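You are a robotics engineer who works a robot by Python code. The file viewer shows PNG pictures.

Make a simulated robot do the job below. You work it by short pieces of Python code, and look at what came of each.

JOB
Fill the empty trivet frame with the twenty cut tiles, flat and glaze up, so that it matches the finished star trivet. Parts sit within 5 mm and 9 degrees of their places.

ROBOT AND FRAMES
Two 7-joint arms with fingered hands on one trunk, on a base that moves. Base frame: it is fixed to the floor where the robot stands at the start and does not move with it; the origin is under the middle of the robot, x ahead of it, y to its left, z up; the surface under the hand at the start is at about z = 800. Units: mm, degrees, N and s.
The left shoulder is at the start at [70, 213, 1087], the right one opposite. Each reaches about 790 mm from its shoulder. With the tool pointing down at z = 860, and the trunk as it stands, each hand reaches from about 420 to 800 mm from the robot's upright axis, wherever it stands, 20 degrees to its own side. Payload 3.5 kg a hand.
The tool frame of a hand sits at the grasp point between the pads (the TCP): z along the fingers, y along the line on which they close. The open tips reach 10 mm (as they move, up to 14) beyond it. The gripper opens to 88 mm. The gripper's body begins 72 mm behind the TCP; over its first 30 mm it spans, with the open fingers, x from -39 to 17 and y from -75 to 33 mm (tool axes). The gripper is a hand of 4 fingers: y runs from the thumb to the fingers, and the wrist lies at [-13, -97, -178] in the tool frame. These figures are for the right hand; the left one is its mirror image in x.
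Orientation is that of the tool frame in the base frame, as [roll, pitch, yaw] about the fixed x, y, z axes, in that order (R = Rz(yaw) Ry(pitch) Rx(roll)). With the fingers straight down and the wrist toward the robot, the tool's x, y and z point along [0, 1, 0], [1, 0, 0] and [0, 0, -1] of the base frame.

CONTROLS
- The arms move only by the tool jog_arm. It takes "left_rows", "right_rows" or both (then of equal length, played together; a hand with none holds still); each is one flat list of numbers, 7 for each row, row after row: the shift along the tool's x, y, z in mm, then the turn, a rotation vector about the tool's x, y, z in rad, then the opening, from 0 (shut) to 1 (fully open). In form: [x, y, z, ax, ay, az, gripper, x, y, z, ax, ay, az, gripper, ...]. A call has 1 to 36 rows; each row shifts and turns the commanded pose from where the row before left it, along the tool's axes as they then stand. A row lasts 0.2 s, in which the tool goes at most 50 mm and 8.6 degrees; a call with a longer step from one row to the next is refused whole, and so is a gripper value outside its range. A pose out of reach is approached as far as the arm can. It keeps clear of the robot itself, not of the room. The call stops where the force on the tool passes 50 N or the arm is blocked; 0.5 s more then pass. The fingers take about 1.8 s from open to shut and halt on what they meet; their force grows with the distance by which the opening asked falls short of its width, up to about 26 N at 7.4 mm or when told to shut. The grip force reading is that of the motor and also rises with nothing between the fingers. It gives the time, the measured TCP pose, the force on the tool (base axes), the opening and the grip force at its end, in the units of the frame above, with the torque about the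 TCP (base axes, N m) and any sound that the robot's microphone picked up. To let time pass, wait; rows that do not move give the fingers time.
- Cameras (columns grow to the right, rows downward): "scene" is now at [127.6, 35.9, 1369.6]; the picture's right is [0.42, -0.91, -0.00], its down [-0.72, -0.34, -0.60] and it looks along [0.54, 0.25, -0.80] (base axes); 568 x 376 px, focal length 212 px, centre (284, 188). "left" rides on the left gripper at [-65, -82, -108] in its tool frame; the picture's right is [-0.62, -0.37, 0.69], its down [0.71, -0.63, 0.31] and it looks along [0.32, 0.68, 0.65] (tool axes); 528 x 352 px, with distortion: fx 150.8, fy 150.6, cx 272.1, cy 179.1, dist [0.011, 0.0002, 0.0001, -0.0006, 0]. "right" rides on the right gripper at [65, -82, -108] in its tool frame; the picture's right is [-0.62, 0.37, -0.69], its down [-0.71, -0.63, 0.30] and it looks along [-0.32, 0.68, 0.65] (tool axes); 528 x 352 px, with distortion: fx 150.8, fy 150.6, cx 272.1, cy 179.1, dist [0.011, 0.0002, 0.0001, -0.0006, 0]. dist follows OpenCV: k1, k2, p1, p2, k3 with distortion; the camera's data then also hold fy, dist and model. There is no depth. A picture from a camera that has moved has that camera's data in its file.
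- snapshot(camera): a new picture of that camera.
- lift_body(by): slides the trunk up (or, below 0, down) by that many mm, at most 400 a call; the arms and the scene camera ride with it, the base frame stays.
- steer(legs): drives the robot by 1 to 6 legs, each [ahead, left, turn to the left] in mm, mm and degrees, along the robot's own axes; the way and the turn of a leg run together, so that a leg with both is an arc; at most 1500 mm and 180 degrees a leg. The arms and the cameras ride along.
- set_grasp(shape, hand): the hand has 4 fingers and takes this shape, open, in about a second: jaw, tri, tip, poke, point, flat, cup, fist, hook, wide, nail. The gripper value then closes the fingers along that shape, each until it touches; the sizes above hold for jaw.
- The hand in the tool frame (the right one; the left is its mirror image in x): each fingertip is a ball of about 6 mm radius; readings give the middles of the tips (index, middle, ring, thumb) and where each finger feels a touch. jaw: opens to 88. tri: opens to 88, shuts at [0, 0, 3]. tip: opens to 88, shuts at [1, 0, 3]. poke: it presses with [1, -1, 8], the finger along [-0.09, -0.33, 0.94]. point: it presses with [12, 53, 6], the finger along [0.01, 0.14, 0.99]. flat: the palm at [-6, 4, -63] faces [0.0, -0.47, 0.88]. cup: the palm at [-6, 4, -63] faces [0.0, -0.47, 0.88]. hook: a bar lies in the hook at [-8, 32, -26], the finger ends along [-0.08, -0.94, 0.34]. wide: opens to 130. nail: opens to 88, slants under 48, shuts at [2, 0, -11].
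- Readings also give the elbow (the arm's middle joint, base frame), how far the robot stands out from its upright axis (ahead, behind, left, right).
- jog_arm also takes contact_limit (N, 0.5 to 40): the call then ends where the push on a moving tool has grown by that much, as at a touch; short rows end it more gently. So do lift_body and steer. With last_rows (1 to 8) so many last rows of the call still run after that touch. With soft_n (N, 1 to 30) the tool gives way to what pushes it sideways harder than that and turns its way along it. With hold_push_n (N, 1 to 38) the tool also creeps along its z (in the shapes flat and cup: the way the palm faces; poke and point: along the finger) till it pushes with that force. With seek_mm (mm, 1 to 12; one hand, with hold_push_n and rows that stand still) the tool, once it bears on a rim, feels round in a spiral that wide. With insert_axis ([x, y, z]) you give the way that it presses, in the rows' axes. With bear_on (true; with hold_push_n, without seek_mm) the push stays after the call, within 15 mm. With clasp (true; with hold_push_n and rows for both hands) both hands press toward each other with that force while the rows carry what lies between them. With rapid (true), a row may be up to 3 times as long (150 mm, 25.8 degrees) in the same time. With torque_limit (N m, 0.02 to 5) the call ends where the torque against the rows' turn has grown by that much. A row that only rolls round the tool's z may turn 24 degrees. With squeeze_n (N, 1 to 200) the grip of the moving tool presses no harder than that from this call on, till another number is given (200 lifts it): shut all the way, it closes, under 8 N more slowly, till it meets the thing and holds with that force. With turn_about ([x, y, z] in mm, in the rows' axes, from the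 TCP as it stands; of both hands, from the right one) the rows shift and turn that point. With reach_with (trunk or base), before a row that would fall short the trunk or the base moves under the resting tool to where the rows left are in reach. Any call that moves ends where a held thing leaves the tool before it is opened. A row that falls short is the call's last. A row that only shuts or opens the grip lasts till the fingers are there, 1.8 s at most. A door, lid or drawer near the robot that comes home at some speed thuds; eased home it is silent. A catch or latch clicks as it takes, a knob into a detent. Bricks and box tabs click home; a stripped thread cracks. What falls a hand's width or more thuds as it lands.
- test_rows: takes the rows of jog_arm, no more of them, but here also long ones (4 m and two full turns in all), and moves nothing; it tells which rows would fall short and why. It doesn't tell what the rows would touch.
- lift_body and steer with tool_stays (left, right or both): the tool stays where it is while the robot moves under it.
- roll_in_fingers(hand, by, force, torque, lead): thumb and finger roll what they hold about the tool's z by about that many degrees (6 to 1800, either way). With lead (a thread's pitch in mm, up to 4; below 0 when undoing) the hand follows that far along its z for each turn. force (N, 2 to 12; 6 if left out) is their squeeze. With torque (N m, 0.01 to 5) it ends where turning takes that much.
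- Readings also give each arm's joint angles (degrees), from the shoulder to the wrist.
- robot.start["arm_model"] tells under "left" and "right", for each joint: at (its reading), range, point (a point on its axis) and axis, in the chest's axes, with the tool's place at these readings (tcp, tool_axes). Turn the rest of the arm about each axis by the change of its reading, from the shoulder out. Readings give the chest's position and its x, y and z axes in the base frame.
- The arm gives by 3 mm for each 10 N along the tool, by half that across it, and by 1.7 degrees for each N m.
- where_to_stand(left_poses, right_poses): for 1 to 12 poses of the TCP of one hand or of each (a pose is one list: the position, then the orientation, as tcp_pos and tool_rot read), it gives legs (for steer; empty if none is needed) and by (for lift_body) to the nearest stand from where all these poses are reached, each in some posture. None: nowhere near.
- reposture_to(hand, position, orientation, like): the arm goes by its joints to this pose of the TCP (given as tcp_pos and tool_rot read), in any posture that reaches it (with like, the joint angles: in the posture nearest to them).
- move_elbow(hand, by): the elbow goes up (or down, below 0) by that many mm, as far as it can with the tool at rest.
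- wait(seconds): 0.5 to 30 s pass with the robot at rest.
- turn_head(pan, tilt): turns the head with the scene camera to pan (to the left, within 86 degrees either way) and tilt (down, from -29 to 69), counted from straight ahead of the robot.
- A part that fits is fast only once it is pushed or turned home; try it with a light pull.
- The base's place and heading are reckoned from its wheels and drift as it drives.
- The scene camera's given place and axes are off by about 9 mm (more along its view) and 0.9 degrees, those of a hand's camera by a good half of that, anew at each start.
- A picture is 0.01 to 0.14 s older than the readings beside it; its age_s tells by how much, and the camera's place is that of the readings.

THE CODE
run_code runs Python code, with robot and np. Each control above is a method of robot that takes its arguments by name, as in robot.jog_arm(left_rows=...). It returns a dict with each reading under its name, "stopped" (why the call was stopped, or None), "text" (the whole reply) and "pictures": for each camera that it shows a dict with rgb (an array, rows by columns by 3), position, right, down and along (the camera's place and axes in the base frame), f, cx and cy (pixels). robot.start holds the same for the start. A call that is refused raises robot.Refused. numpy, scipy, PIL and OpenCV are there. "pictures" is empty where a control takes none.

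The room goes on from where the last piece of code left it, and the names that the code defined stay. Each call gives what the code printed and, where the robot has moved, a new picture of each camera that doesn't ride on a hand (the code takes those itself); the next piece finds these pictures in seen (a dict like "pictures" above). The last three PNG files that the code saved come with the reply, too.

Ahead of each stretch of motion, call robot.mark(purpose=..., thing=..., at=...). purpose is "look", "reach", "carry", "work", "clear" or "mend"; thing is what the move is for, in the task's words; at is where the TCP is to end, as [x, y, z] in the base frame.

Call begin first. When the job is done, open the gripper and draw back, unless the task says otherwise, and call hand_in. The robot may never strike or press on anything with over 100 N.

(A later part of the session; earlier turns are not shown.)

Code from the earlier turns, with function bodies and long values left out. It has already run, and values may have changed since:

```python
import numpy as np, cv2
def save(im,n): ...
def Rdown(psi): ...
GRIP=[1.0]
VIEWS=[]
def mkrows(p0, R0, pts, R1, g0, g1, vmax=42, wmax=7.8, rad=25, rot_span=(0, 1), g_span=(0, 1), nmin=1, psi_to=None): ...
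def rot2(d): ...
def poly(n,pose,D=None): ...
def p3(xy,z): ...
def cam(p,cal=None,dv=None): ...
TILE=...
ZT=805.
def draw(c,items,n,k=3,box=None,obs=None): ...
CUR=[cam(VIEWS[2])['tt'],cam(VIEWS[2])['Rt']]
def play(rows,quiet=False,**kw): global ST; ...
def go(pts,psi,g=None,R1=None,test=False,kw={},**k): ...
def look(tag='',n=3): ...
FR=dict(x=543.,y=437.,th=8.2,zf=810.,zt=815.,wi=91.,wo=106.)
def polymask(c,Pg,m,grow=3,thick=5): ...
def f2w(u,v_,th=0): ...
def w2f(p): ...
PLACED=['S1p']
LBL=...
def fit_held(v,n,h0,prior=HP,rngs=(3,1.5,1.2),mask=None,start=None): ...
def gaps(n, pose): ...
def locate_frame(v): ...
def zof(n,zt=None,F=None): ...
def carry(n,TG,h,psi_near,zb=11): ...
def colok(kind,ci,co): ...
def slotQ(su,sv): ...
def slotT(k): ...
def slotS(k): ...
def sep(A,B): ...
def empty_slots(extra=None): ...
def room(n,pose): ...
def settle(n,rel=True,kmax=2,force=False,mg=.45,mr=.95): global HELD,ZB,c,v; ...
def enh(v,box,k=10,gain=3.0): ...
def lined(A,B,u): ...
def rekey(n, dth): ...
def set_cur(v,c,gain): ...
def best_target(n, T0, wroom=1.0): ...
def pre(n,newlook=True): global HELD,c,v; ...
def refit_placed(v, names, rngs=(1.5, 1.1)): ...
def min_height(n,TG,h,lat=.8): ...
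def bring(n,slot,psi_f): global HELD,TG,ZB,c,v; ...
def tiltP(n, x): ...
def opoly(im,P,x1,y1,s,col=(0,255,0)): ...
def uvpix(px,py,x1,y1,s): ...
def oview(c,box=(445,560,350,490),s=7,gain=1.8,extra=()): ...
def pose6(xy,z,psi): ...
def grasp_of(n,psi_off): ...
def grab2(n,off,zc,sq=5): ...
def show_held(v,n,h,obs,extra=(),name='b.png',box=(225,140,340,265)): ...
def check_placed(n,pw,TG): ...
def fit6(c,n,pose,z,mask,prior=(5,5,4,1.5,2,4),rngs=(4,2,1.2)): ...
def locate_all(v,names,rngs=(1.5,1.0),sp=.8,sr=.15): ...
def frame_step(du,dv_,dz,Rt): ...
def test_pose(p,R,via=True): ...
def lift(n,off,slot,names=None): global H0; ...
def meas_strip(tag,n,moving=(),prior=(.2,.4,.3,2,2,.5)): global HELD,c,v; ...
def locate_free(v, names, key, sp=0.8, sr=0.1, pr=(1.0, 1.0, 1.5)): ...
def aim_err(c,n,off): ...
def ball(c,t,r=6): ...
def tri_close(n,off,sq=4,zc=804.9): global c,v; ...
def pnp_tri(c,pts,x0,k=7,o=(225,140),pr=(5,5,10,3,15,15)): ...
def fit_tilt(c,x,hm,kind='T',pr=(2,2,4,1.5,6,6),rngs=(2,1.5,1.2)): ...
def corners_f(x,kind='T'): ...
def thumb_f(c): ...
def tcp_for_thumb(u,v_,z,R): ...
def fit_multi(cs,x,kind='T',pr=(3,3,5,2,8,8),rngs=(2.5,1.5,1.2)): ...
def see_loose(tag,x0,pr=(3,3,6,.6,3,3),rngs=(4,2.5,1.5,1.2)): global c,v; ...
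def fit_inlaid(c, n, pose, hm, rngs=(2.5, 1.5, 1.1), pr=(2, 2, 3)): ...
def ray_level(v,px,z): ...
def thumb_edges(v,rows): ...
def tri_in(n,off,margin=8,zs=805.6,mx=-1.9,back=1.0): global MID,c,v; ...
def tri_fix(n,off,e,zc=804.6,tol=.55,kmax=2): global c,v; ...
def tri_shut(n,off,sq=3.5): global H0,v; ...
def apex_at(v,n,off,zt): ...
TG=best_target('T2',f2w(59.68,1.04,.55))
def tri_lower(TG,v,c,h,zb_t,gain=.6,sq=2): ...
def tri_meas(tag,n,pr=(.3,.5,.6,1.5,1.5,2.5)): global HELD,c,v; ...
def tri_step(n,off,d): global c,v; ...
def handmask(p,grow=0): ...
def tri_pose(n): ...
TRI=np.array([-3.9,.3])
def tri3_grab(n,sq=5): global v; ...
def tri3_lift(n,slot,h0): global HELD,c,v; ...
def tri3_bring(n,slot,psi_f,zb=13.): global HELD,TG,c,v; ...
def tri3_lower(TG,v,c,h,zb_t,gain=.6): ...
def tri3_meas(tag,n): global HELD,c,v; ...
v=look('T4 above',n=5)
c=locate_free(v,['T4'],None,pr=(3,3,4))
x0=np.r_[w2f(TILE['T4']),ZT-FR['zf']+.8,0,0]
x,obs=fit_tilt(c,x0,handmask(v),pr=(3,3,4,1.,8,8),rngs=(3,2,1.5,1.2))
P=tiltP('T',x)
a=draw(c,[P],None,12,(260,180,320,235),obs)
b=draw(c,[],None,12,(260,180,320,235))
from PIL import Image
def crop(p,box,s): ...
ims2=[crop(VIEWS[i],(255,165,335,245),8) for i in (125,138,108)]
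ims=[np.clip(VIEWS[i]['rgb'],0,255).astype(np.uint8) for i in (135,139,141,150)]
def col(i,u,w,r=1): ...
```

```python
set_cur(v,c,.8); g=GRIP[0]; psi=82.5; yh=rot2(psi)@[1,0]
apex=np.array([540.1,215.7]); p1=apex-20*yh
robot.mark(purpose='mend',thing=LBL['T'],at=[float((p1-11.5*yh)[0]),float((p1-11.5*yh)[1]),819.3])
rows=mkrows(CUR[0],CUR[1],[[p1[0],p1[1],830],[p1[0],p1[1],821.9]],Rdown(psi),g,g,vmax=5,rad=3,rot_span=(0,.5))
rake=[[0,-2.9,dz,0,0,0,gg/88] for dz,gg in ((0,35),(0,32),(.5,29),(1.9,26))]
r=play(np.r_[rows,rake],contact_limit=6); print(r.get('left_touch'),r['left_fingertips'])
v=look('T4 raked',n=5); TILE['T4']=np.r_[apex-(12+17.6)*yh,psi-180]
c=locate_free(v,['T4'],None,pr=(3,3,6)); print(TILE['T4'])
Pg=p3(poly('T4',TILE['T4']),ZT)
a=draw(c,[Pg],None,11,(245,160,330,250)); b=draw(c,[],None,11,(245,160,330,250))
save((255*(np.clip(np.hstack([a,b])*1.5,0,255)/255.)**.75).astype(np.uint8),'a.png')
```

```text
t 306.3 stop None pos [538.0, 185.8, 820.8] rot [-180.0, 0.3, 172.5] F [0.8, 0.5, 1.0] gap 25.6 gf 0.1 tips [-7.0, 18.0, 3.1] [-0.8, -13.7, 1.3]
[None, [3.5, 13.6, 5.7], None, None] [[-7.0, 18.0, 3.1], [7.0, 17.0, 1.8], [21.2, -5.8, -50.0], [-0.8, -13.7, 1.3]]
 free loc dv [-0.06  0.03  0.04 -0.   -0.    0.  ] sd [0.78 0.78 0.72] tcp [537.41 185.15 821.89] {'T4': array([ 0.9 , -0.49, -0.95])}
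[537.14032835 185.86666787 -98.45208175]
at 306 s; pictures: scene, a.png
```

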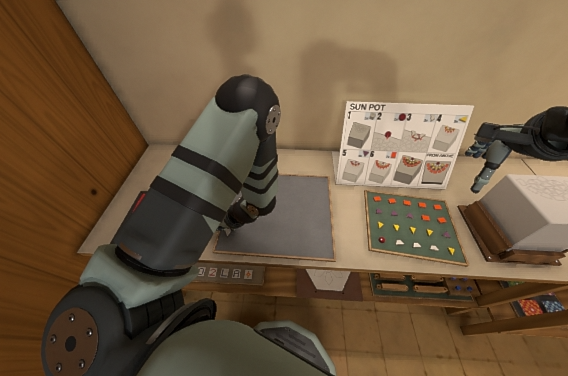

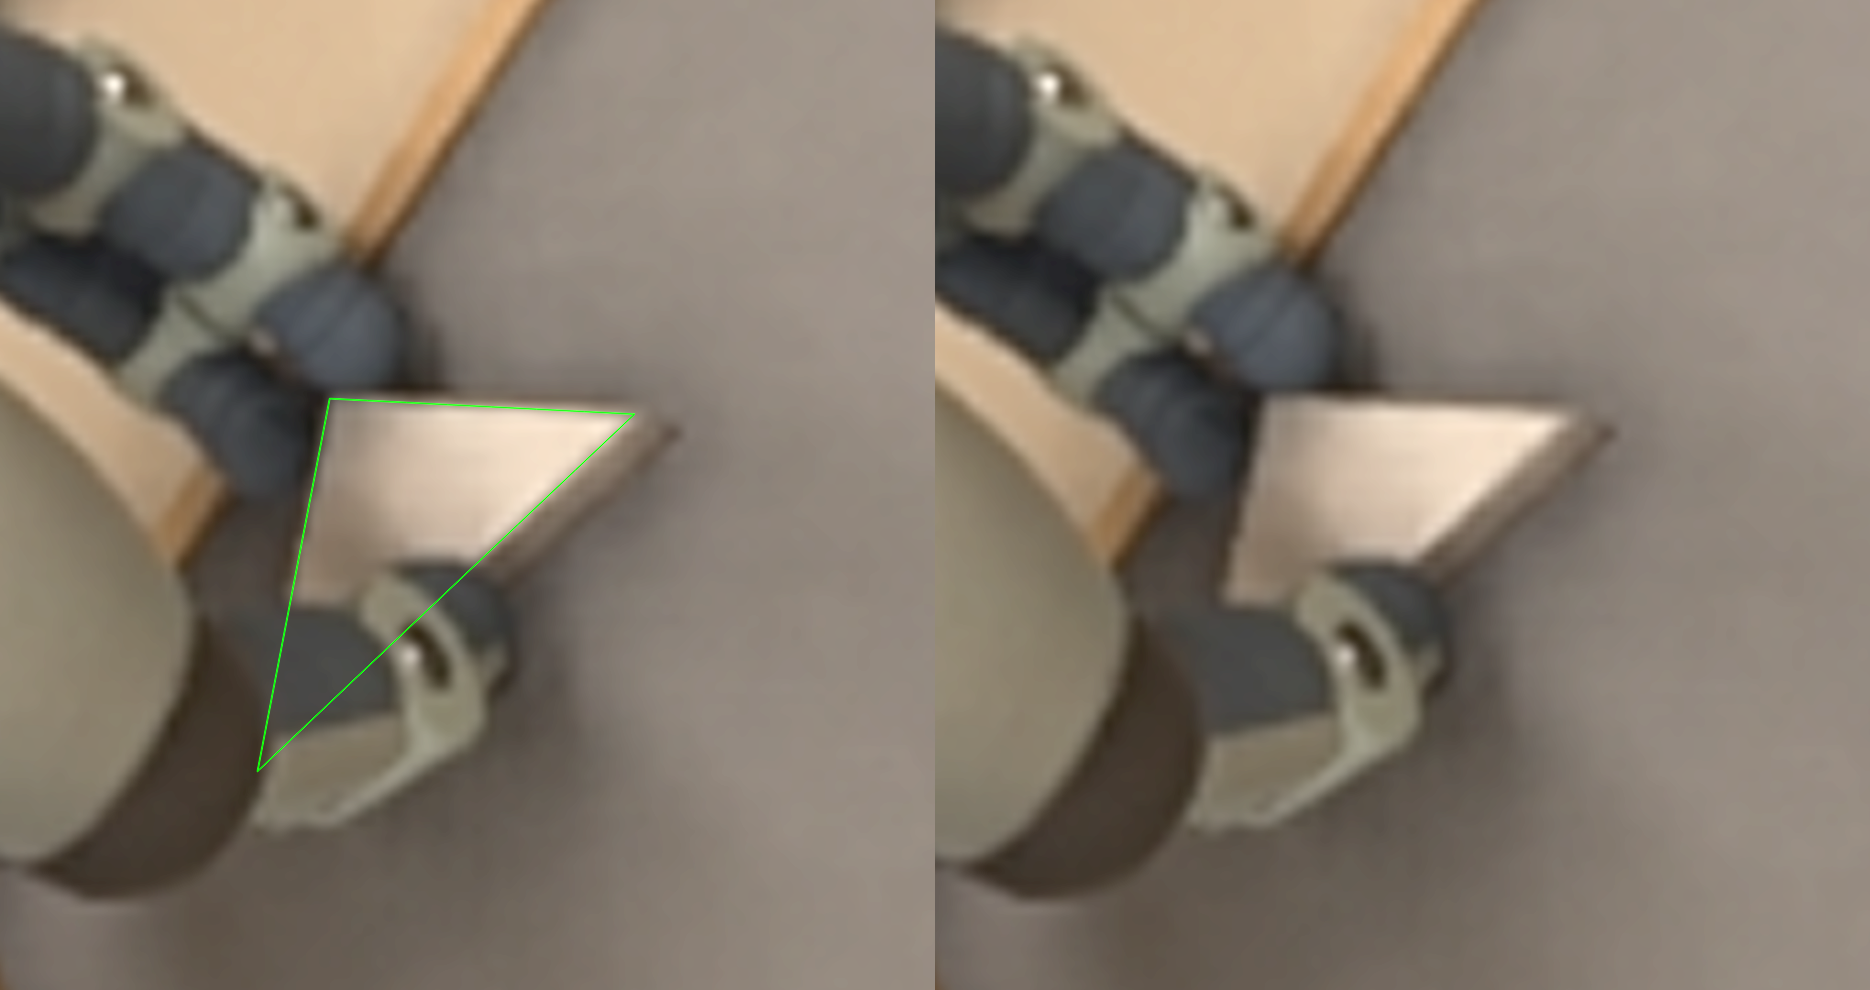

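```python
g=GRIP[0]; robot.mark(purpose='reach',thing=LBL['T'],at=[float(CUR[0][0]),float(CUR[0][1]),818.])
xy=CUR[0][:2].copy()
r=play([[0,0,1.0,0,0,0,g],[0,0,0,0,0,0,g]]+[[0,0,0,0,0,0,0]]*2,hold_push_n=2.,squeeze_n=5); CUR[0]=np.r_[xy,r['left_tcp_pos'][2]-.3]; print('  touch',r.get('left_touch'),r['left_fingertips'])
v=look('T4 shut'); H=np.array([-2.,TRI[1],-1.8,180,0,0])
h,obs,sd=fit_held(v,'T4',H,prior=(2.5,2,.8,6,1,1),rngs=(4,2,1.5)); print(' on mat',h.round(2),None if sd is None else sd.round(2),len(obs)); show_held(v,'T4',h,obs)
```

```text
t 308.4 stop None pos [537.8, 186.4, 818.1] rot [179.9, 0.3, 172.5] F [-0.3, -0.5, 3.0] gap 16.5 gf 5.5 tips [-6.6, 13.7, 2.5] [0.3, -15.7, 2.6]
  touch [[-4.2, 11.6, 2.1], [5.3, 11.3, 3.5], None, [-0.2, -11.4, 3.7]] [[-6.6, 13.7, 2.5], [6.8, 15.4, 4.1], [21.7, -5.8, -51.9], [0.3, -15.7, 2.6]]
 on mat [ -2.61   0.2   -2.01 179.04   0.14  -0.2 ] [0.62 0.38 0.73 1.1  0.86 0.94 0.08] 7
at 308 s; pictures: scene, b.png
```

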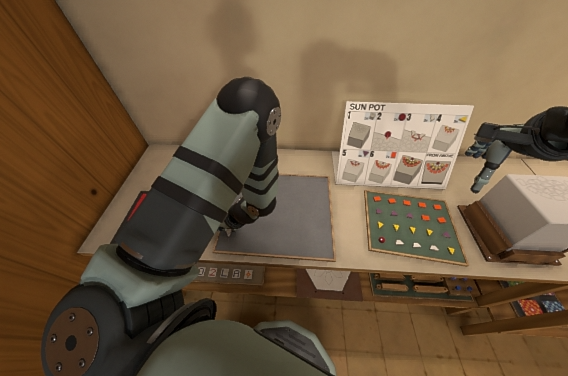

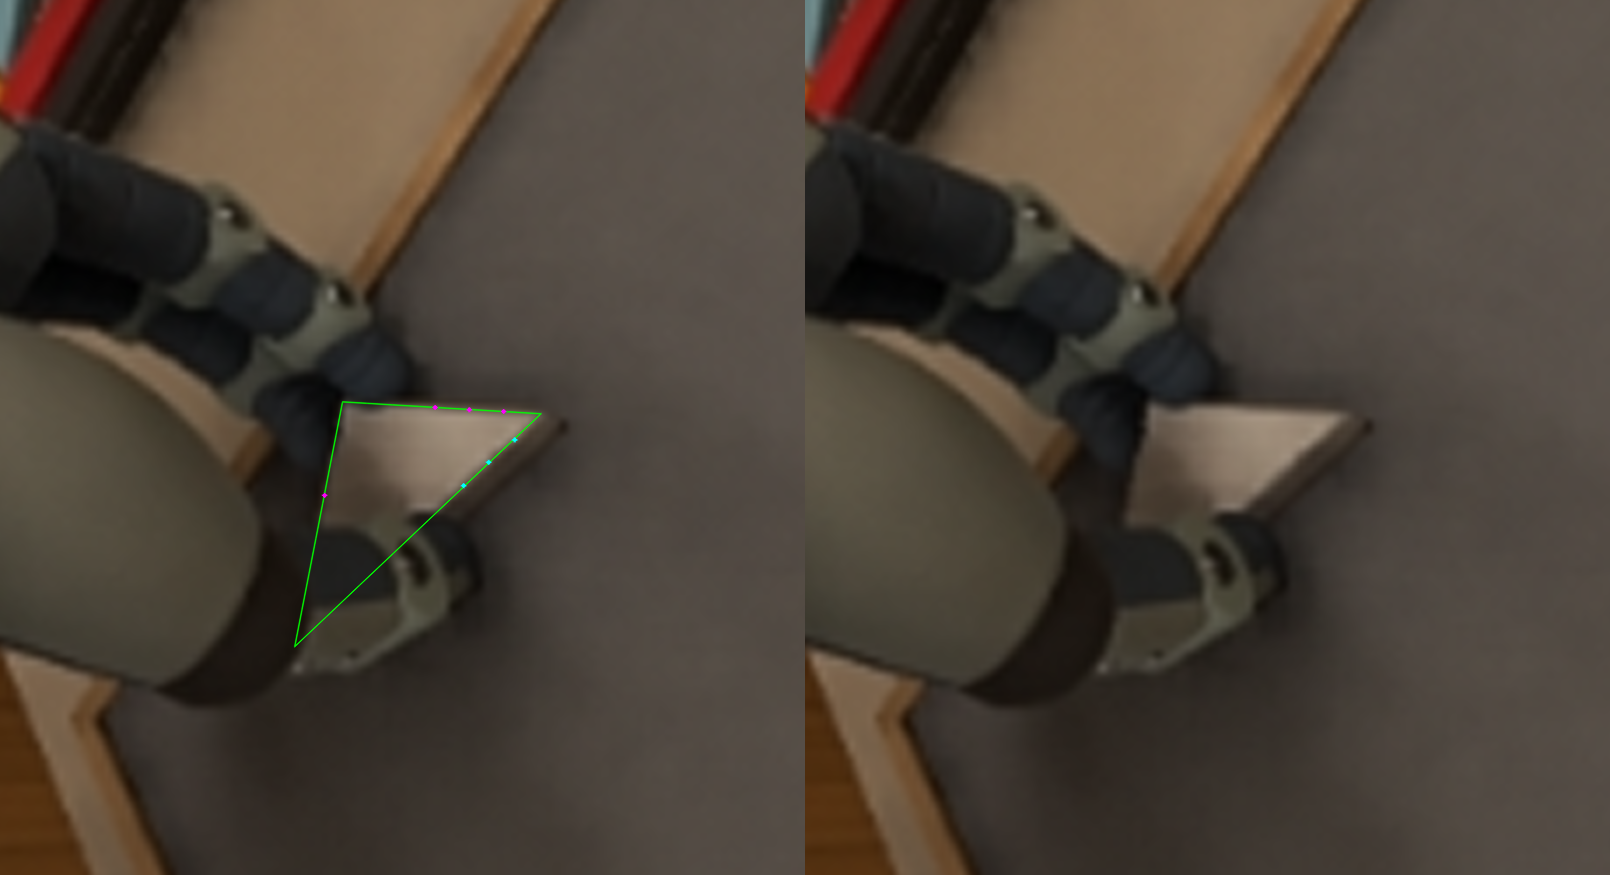

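```python
SL=[0.4,-58.95,269.8]
tri3_lift('T4',f2w(*SL),h); print(gaps('T4',f2w(*SL)))
```

```text
t 309.4 stop None pos [537.1, 185.3, 832.9] rot [-180.0, 0.2, 172.5] F [0.2, -0.3, 0.1] gap 16.4 gf 4.6 tips [-7.3, 13.9, 4.0] [0.3, -15.7, 2.6]
  touch [[-4.2, 10.9, 3.9], [4.0, 11.6, 4.5], None, [-0.4, -11.1, 3.0]] [[-7.3, 13.9, 4.0], [6.8, 15.4, 4.1], [20.7, -4.9, -53.8], [0.3, -15.7, 2.6]]
 held [ -2.63   0.03  -2.3  178.36   0.98  -1.76] [0.6  0.42 0.77 1.19 1.71 2.59 0.08] 8
{'B2p': 1.8, 'L2p': 1.6, 'Q3p': 2.8, 'Q1p': 3.8, 'S4p': 1.5}
at 309 s; pictures: scene, a.png
```

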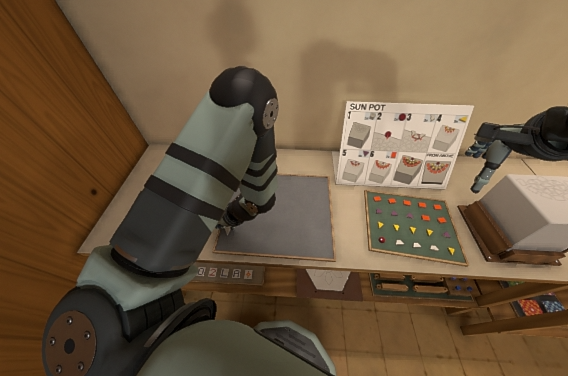

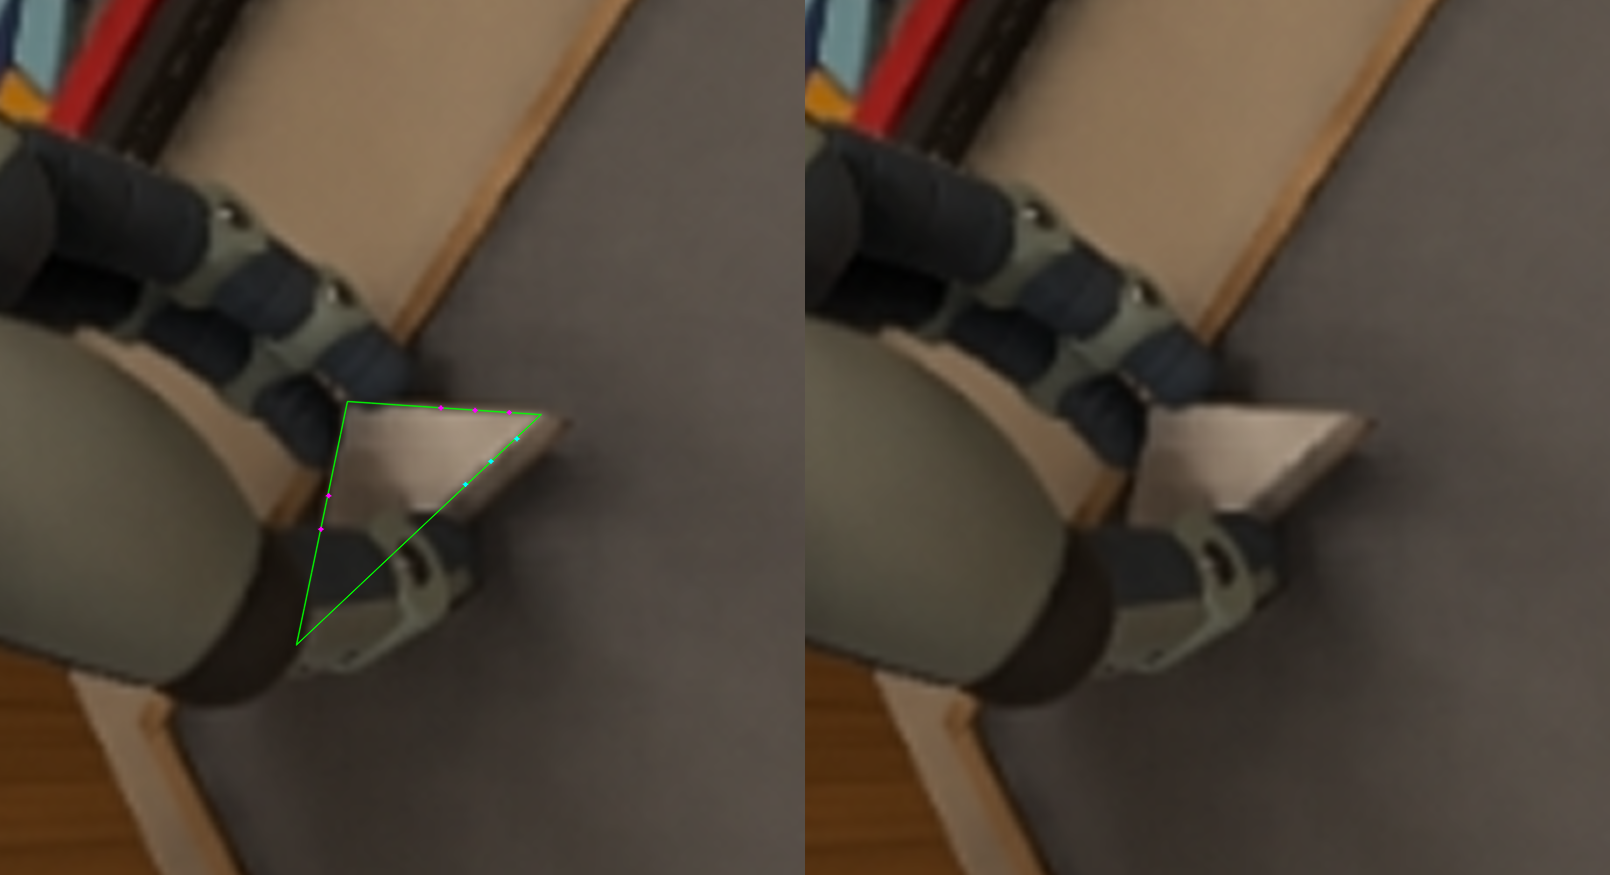

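```python
HELD=np.array([-2.65,0.15,-1.95,179.0,0.1,-0.2])
tri3_bring('T4',SL,90)
```

```text
t 311.4 stop None pos [543.4, 386.3, 834.0] rot [179.9, 0.0, -172.4] F [0.1, 0.2, -0.2] gap 16.3 gf 4.8 tips [-7.3, 13.9, 4.0] [0.3, -15.7, 2.6]
  rows 8 ztr 849 bow 0 q [122.1, 23.1, -24.6, 113.6, 27.2, 0.1, 80.1] elbow [509.5, 198.1, 1284.2]
 held [ -2.84  -0.16  -2.14 178.92   0.66  -0.67] chg [-0.19 -0.31 -0.19 -0.08  0.56 -0.47] [0.34 0.27 0.37 0.98 1.03 1.15 0.09] 7 [[-3.8, 11.3, 4.0], [4.0, 11.8, 3.7], None, [0.3, -10.6, 3.1]]
 loc T4 pre dv [ 1.76 -0.42 -0.54  0.01 -0.04 -0.08] sd [0.1  0.28 0.14] rms 0.6 n 51 | tcp [543.73 384.73 833.98] psi 97.53 vs cmd [ 0.39 -0.13 -0.94]
 in frame [  1.11 -59.33 -90.63] zb 11.86 off [ 0.71 -0.38 -0.43]
at 311 s; pictures: scene, b.png
```

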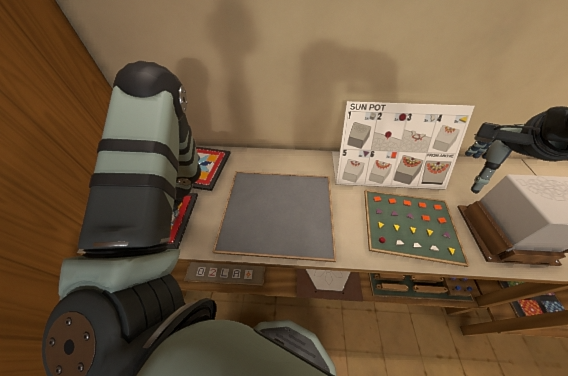

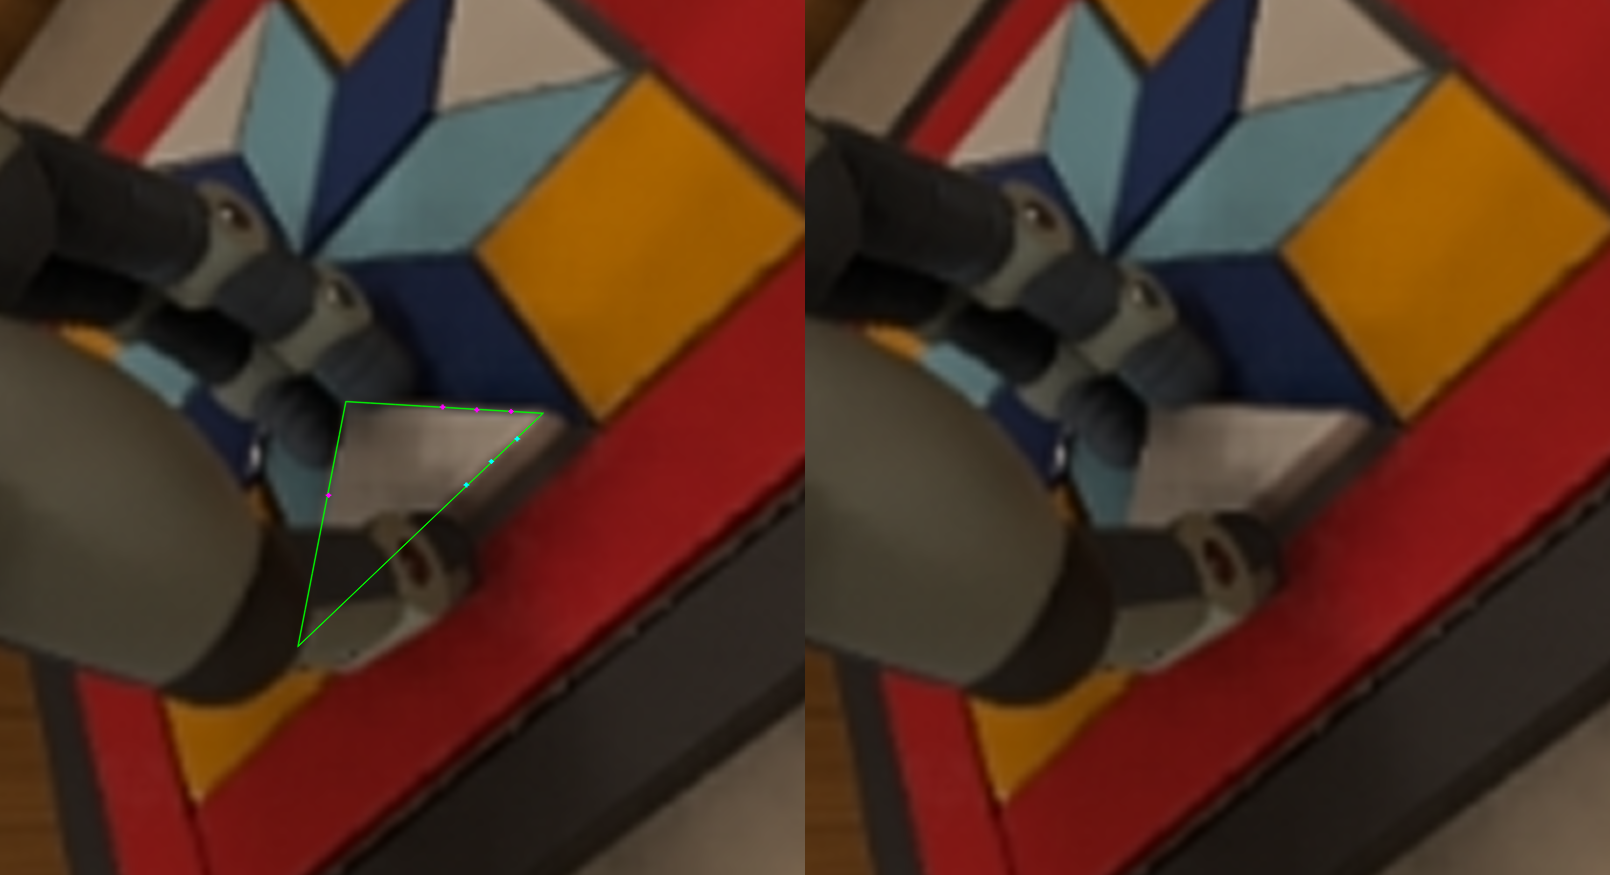

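```python
HELD=np.array([-2.8,0.0,-2.0,179.0,0.3,-0.3])
TG=TG+np.r_[rot2(FR['th'])@[0,-.15],0]
r=tri3_lower(TG,v,c,HELD,8.5,gain=.7)
pw,zb=tri3_meas('T4 low','T4')
```

```text
t 312.1 stop None pos [544.4, 385.7, 830.6] rot [179.9, -0.1, -171.8] F [0.1, -0.2, -0.3] gap 16.5 gf 4.5 tips [-8.4, 14.5, 3.4] [-0.8, -16.2, 2.0]
 held [ -2.81   0.01  -2.02 178.93   0.43  -0.39] chg [-0.01  0.01 -0.02 -0.07  0.13 -0.09] 0.13 7
 loc T4 low dv [-0.88 -1.72 -0.1  -0.04 -0.01 -0.08] sd [0.12 0.76 0.14] rms 0.62 n 51 | tcp [543.45 384.64 830.64] psi 98.07 vs cmd [ 0.27 -0.19  0.17]
 loc all dv [-0.67 -2.12 -0.23  0.06  0.13 -0.01] sd [0.08 0.29 0.12] rms 0.8 84 tcp [543.67 384.24 830.52] 98.15
 in frame [  0.8  -59.75 -90.  ] (free edges [  0.64 -59.34 -90.07] ) zb 8.52 off [ 0.4  -0.65  0.2 ] {'B2p': 2.1, 'L2p': 2.5, 'Q3p': 2.5, 'Q1p': 4.3, 'S4p': 0.6} [[-5.9, 11.0, 2.8], [6.0, 12.5, 5.0], None, [-0.2, -10.7, 3.5]]
at 312 s; pictures: scene, b.png
```

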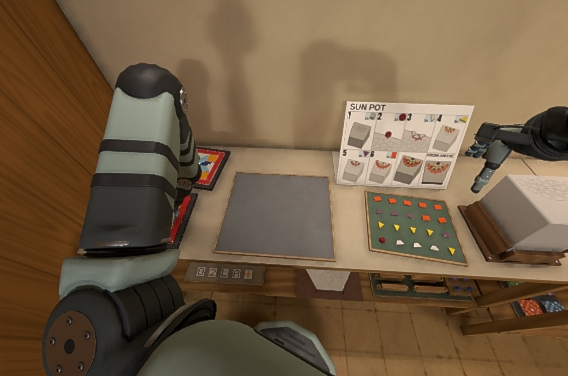

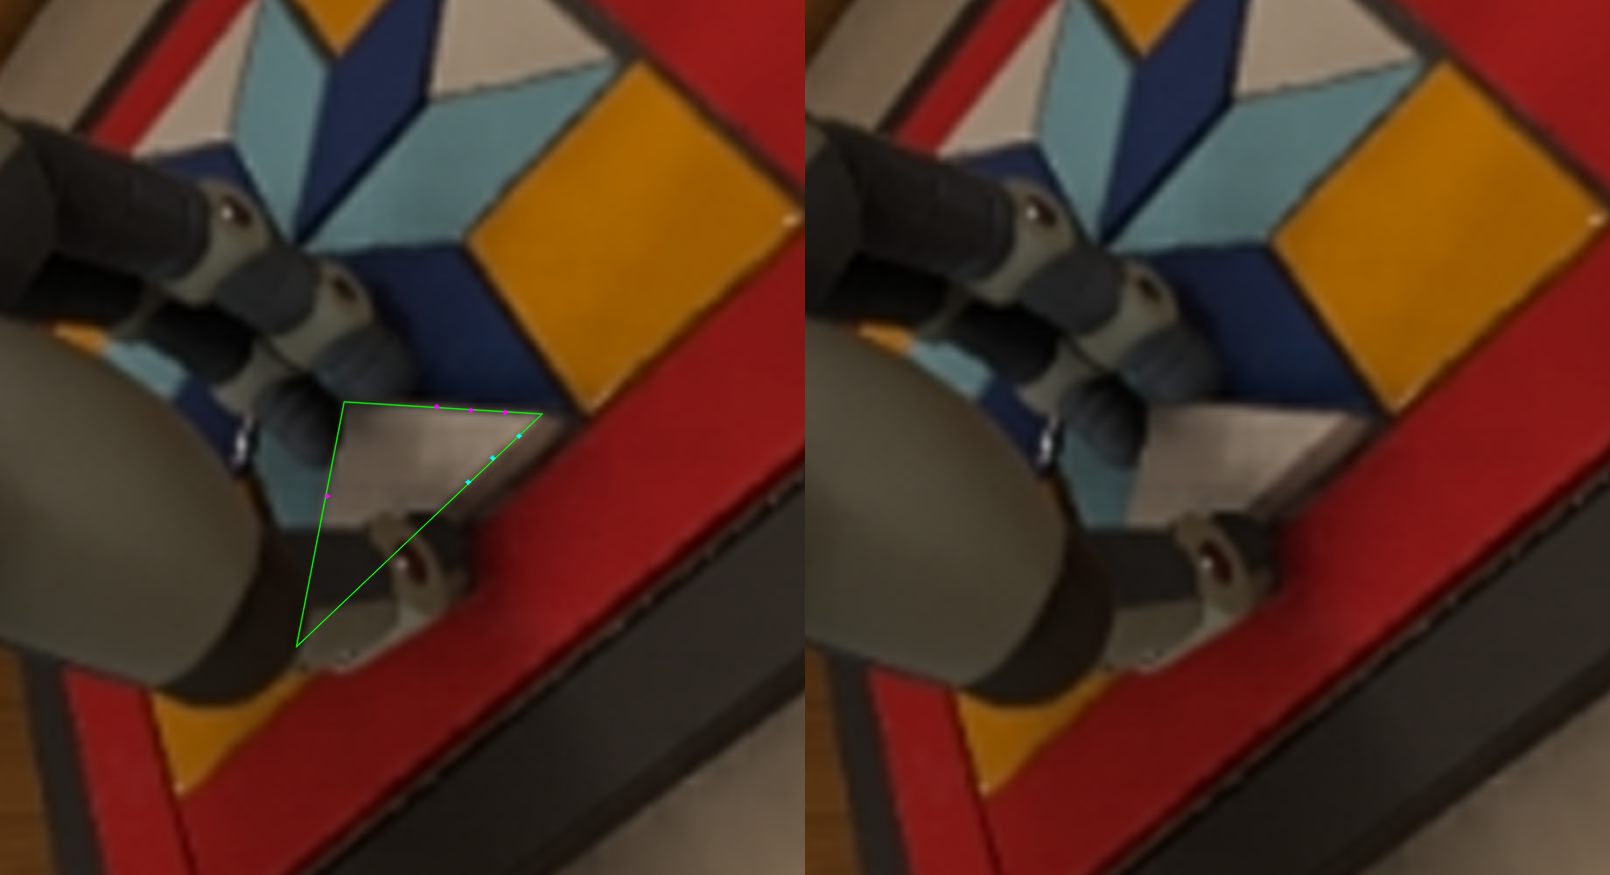

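```python
st=frame_step(-0.2,0.6,0,c['Rt'])
r=play([st+[0,0,0,0],[0,0,0,0,0,0,0]])
pw,zb=tri3_meas('T4 low2','T4')
```

```text
t 312.7 stop None pos [544.1, 386.8, 830.5] rot [179.9, -0.1, -171.8] F [1.1, -1.0, 0.9] gap 16.5 gf 5.1 tips [-8.4, 14.5, 3.4] [-0.8, -16.2, 2.0]
 held [ -2.76  -0.01  -2.02 178.87   0.51  -0.45] chg [ 0.05 -0.02 -0.   -0.07  0.08 -0.06] 0.12 7
 loc T4 low2 dv [ 0.05 -1.03  0.23 -0.05  0.03 -0.12] sd [0.12 0.68 0.14] rms 0.57 n 51 | tcp [542.38 385.23 830.55] psi 98.0 vs cmd [-1.01  0.42  0.04]
 loc all dv [ 0.26 -1.22  0.06  0.02  0.19 -0.06] sd [0.08 0.29 0.12] rms 0.82 84 tcp [542.59 385.04 830.39] 98.06
 in frame [ -0.14 -58.79 -90.15] (free edges [ -0.31 -58.59 -90.21] ) zb 8.39 off [-0.54  0.31  0.05] {'B2p': 2.1, 'L2p': 1.1, 'Q3p': 3.3, 'Q1p': 3.3, 'S4p': 1.6} [[-4.9, 11.9, 3.4], [5.2, 11.9, 3.4], None, [-0.1, -11.1, 2.5]]
at 313 s; pictures: scene, b.png
```

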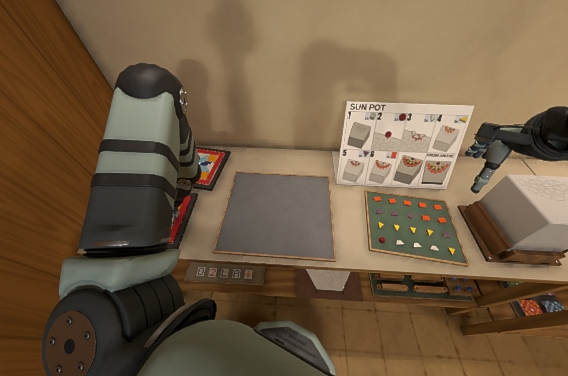

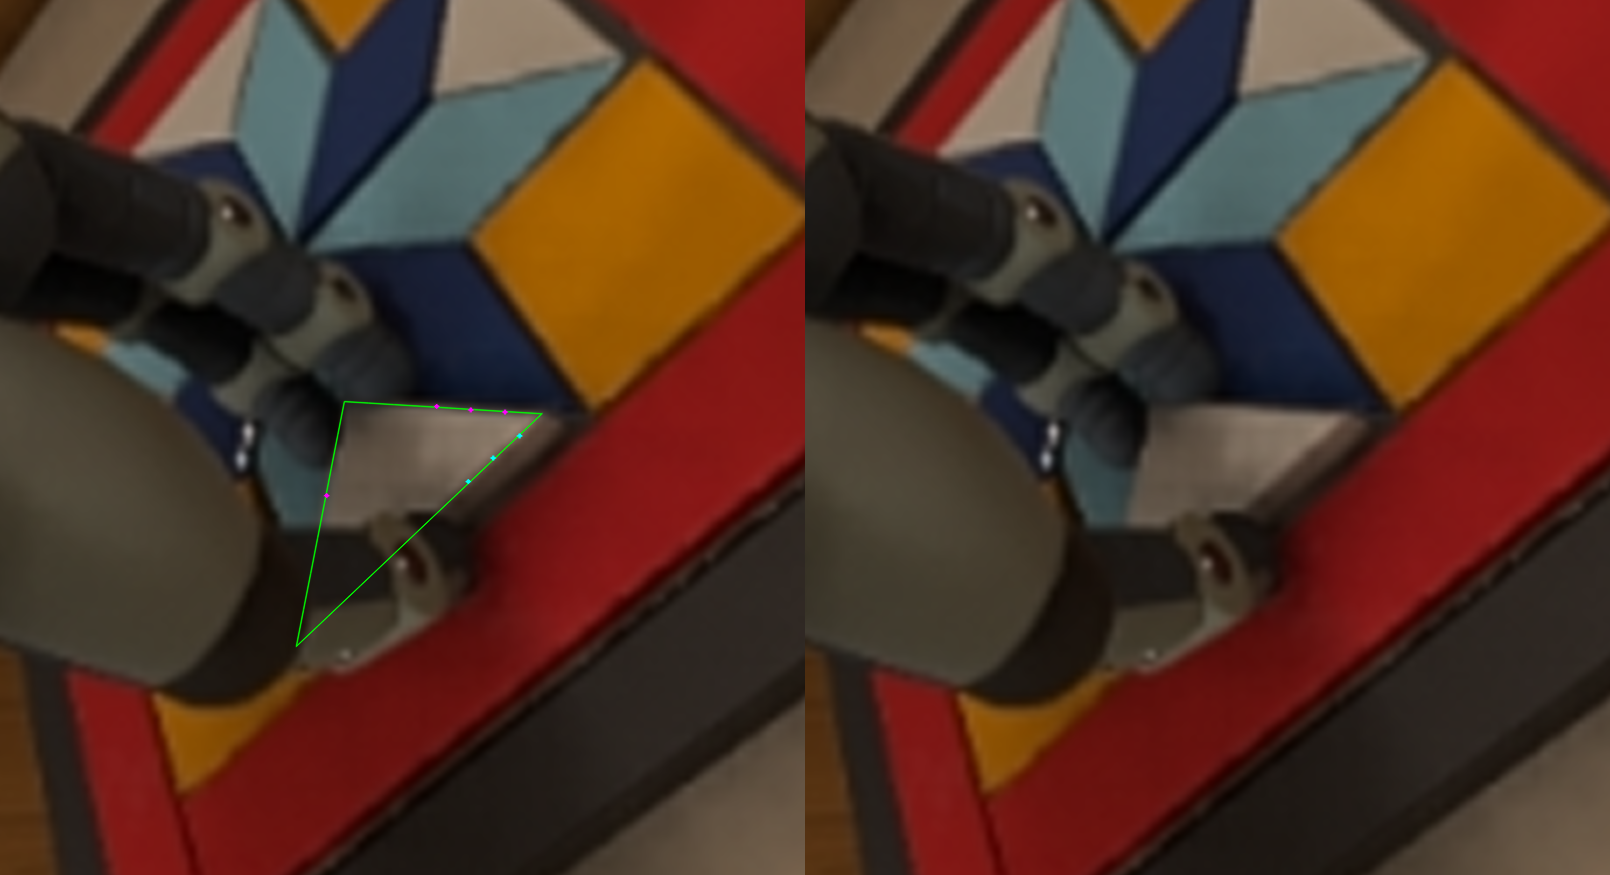

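```python
robot.mark(purpose='clear',thing=LBL['T'],at=[float(x) for x in CUR[0]+[0,0,2]])
r=play([[0,0,0,0,0,0,28/88],[0,0,-2,0,0,0,28/88]]); print(r.get('left_touch'))
v=look('T4 released',n=5); v['mask']=polymask(cam(v),p3(poly('T4',TG),zof('p')+4),handmask(v),grow=5,thick=7); c=locate_frame(v); CUR[:]=[c['tt'],c['Rt']]
pose,obs=fit_inlaid(c,'T4',TG,handmask(v)); print(w2f(pose).round(2),len(obs),gaps('T4',pose))
Pg=p3(poly('T4',pose),zof('p'))
a=draw(c,[Pg],None,11,(245,160,330,250),obs); b=draw(c,[],None,11,(245,160,330,250))
save((255*(np.clip(np.hstack([a,b])*1.8,0,255)/255.)**.75).astype(np.uint8),'a.png')
```

```text
t 314.6 stop None pos [543.9, 386.5, 832.5] rot [179.9, -0.1, -171.8] F [0.3, -0.3, -0.7] gap 26.2 gf 0.0 tips [-8.3, 20.0, 4.5] [1.2, -21.1, 2.6]
None
 loc T4 released dv [ 0.7  -1.7  -0.97 -0.1  -0.04 -0.11] sd [0.13 0.79 0.15] rms 0.59 n 51 | tcp [542.89 384.91 832.53] psi 98.03 vs cmd [ 0.29 -0.13  0.14]
[ -0.2  -58.27 271.25] 10 {'B2p': 1.2, 'L2p': 0.6, 'Q3p': 3.2, 'Q1p': 3.5, 'S4p': 1.5}
at 315 s; pictures: scene, a.png
```

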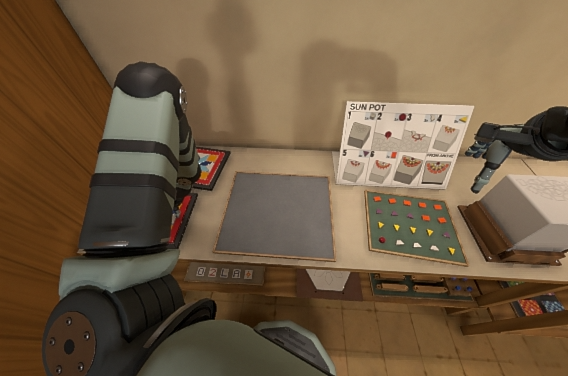

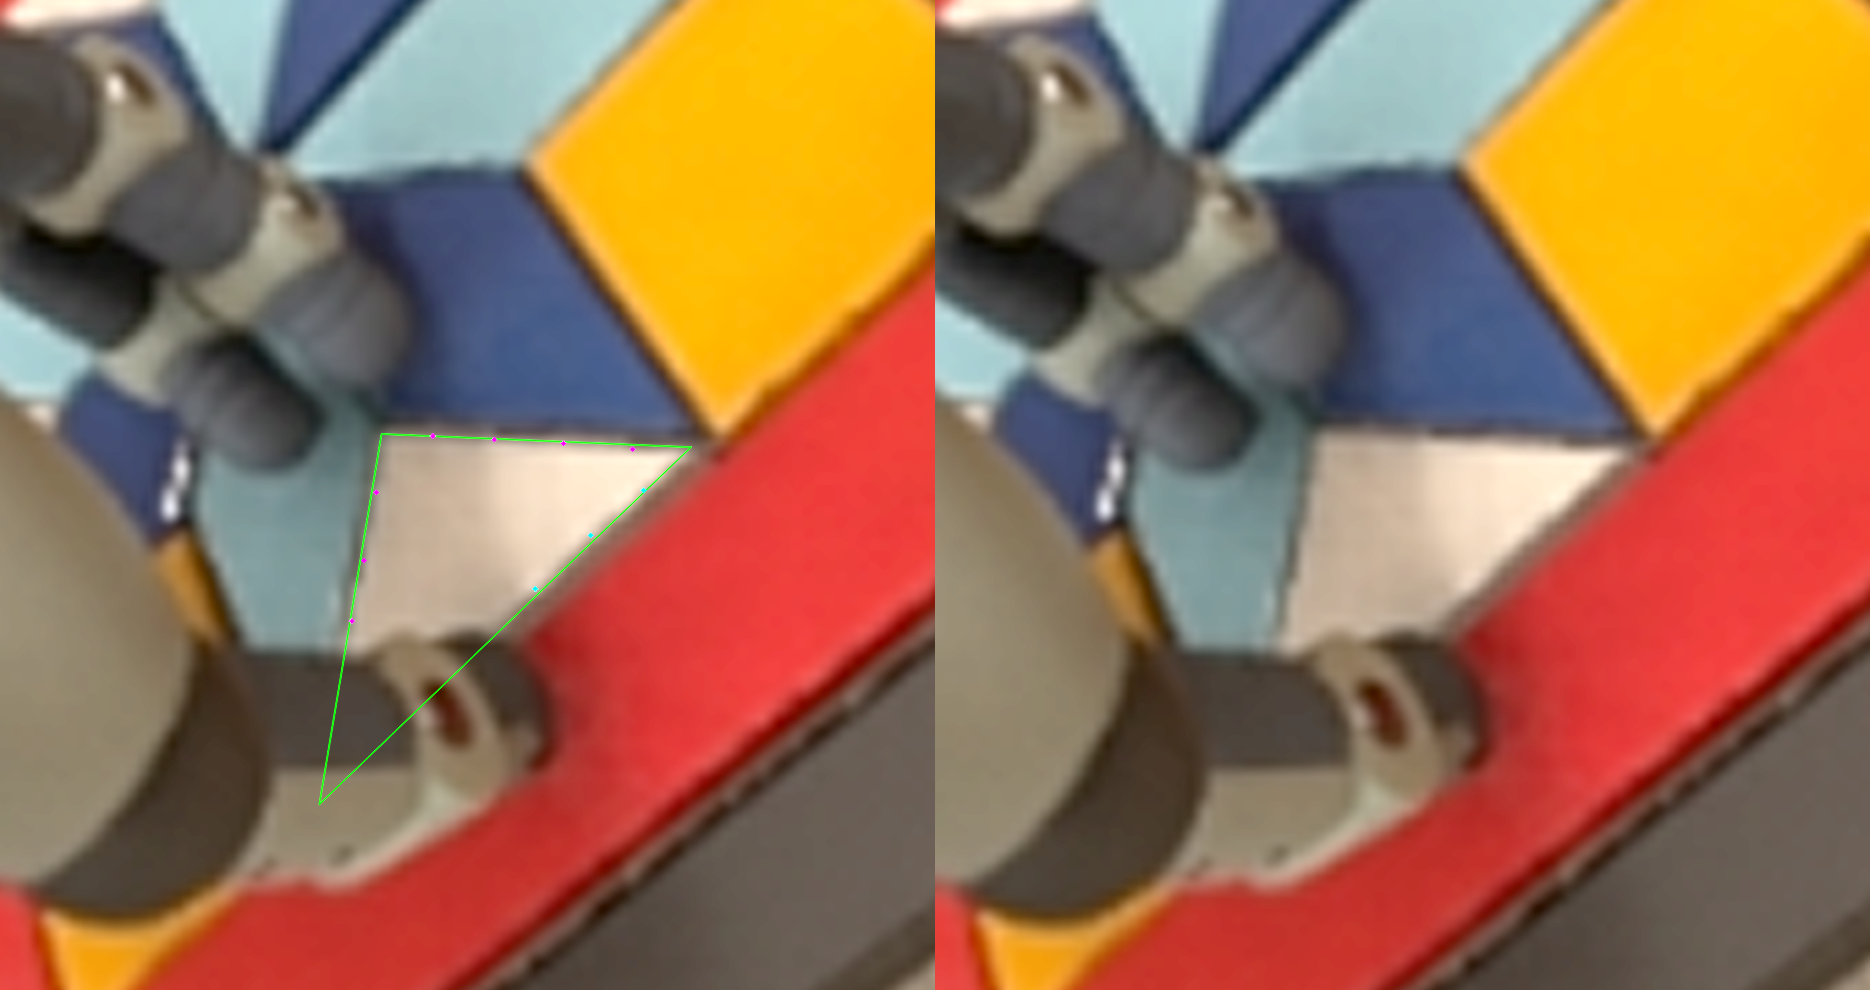

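```python
TILE['T4p']=pose.copy(); PLACED.append('T4p')
robot.mark(purpose='clear',thing='trivet frame with the twenty tiles',at=[445.,405.,880.])
p=CUR[0]; pts=[[p[0],p[1],858],[445,405,880]]
go(pts,68,g=.7,test=True,g_span=(.2,1),rot_span=(.15,1))
rows=mkrows(CUR[0],CUR[1],pts,Rdown(68),GRIP[0],.7,g_span=(.2,1),rot_span=(.15,1))
t=robot.test_rows(left_rows=[float(x) for x in rows.ravel()])['text']
if t.startswith('every row is in reach'):
    r=play(rows); v=look('final1',n=8)
    im=np.clip(255*(v['rgb']*1.4/255.)**.8,0,255).astype(np.uint8)
    save(np.array(Image.fromarray(im).resize((1848,1232),Image.BICUBIC)),'a.png')
```

```text
6 every row is in reach
left fingertips at the last pose, as now bent (base frame): [[461.0, 422.0, 876.0], [447.0, 428.0, 876.0], [424.0, 410.0, 932.0], [437.0, 387.0, 877.0]]
t 316.3 stop None pos [445.1, 406.3, 878.9] rot [-180.0, 0.1, 157.9] F [0.1, -0.1, -0.3] gap 60.4 gf 0.0 tips [-8.5, 35.2, 3.9] [0.2, -35.8, 2.7]
at 316 s; pictures: scene, a.png
```

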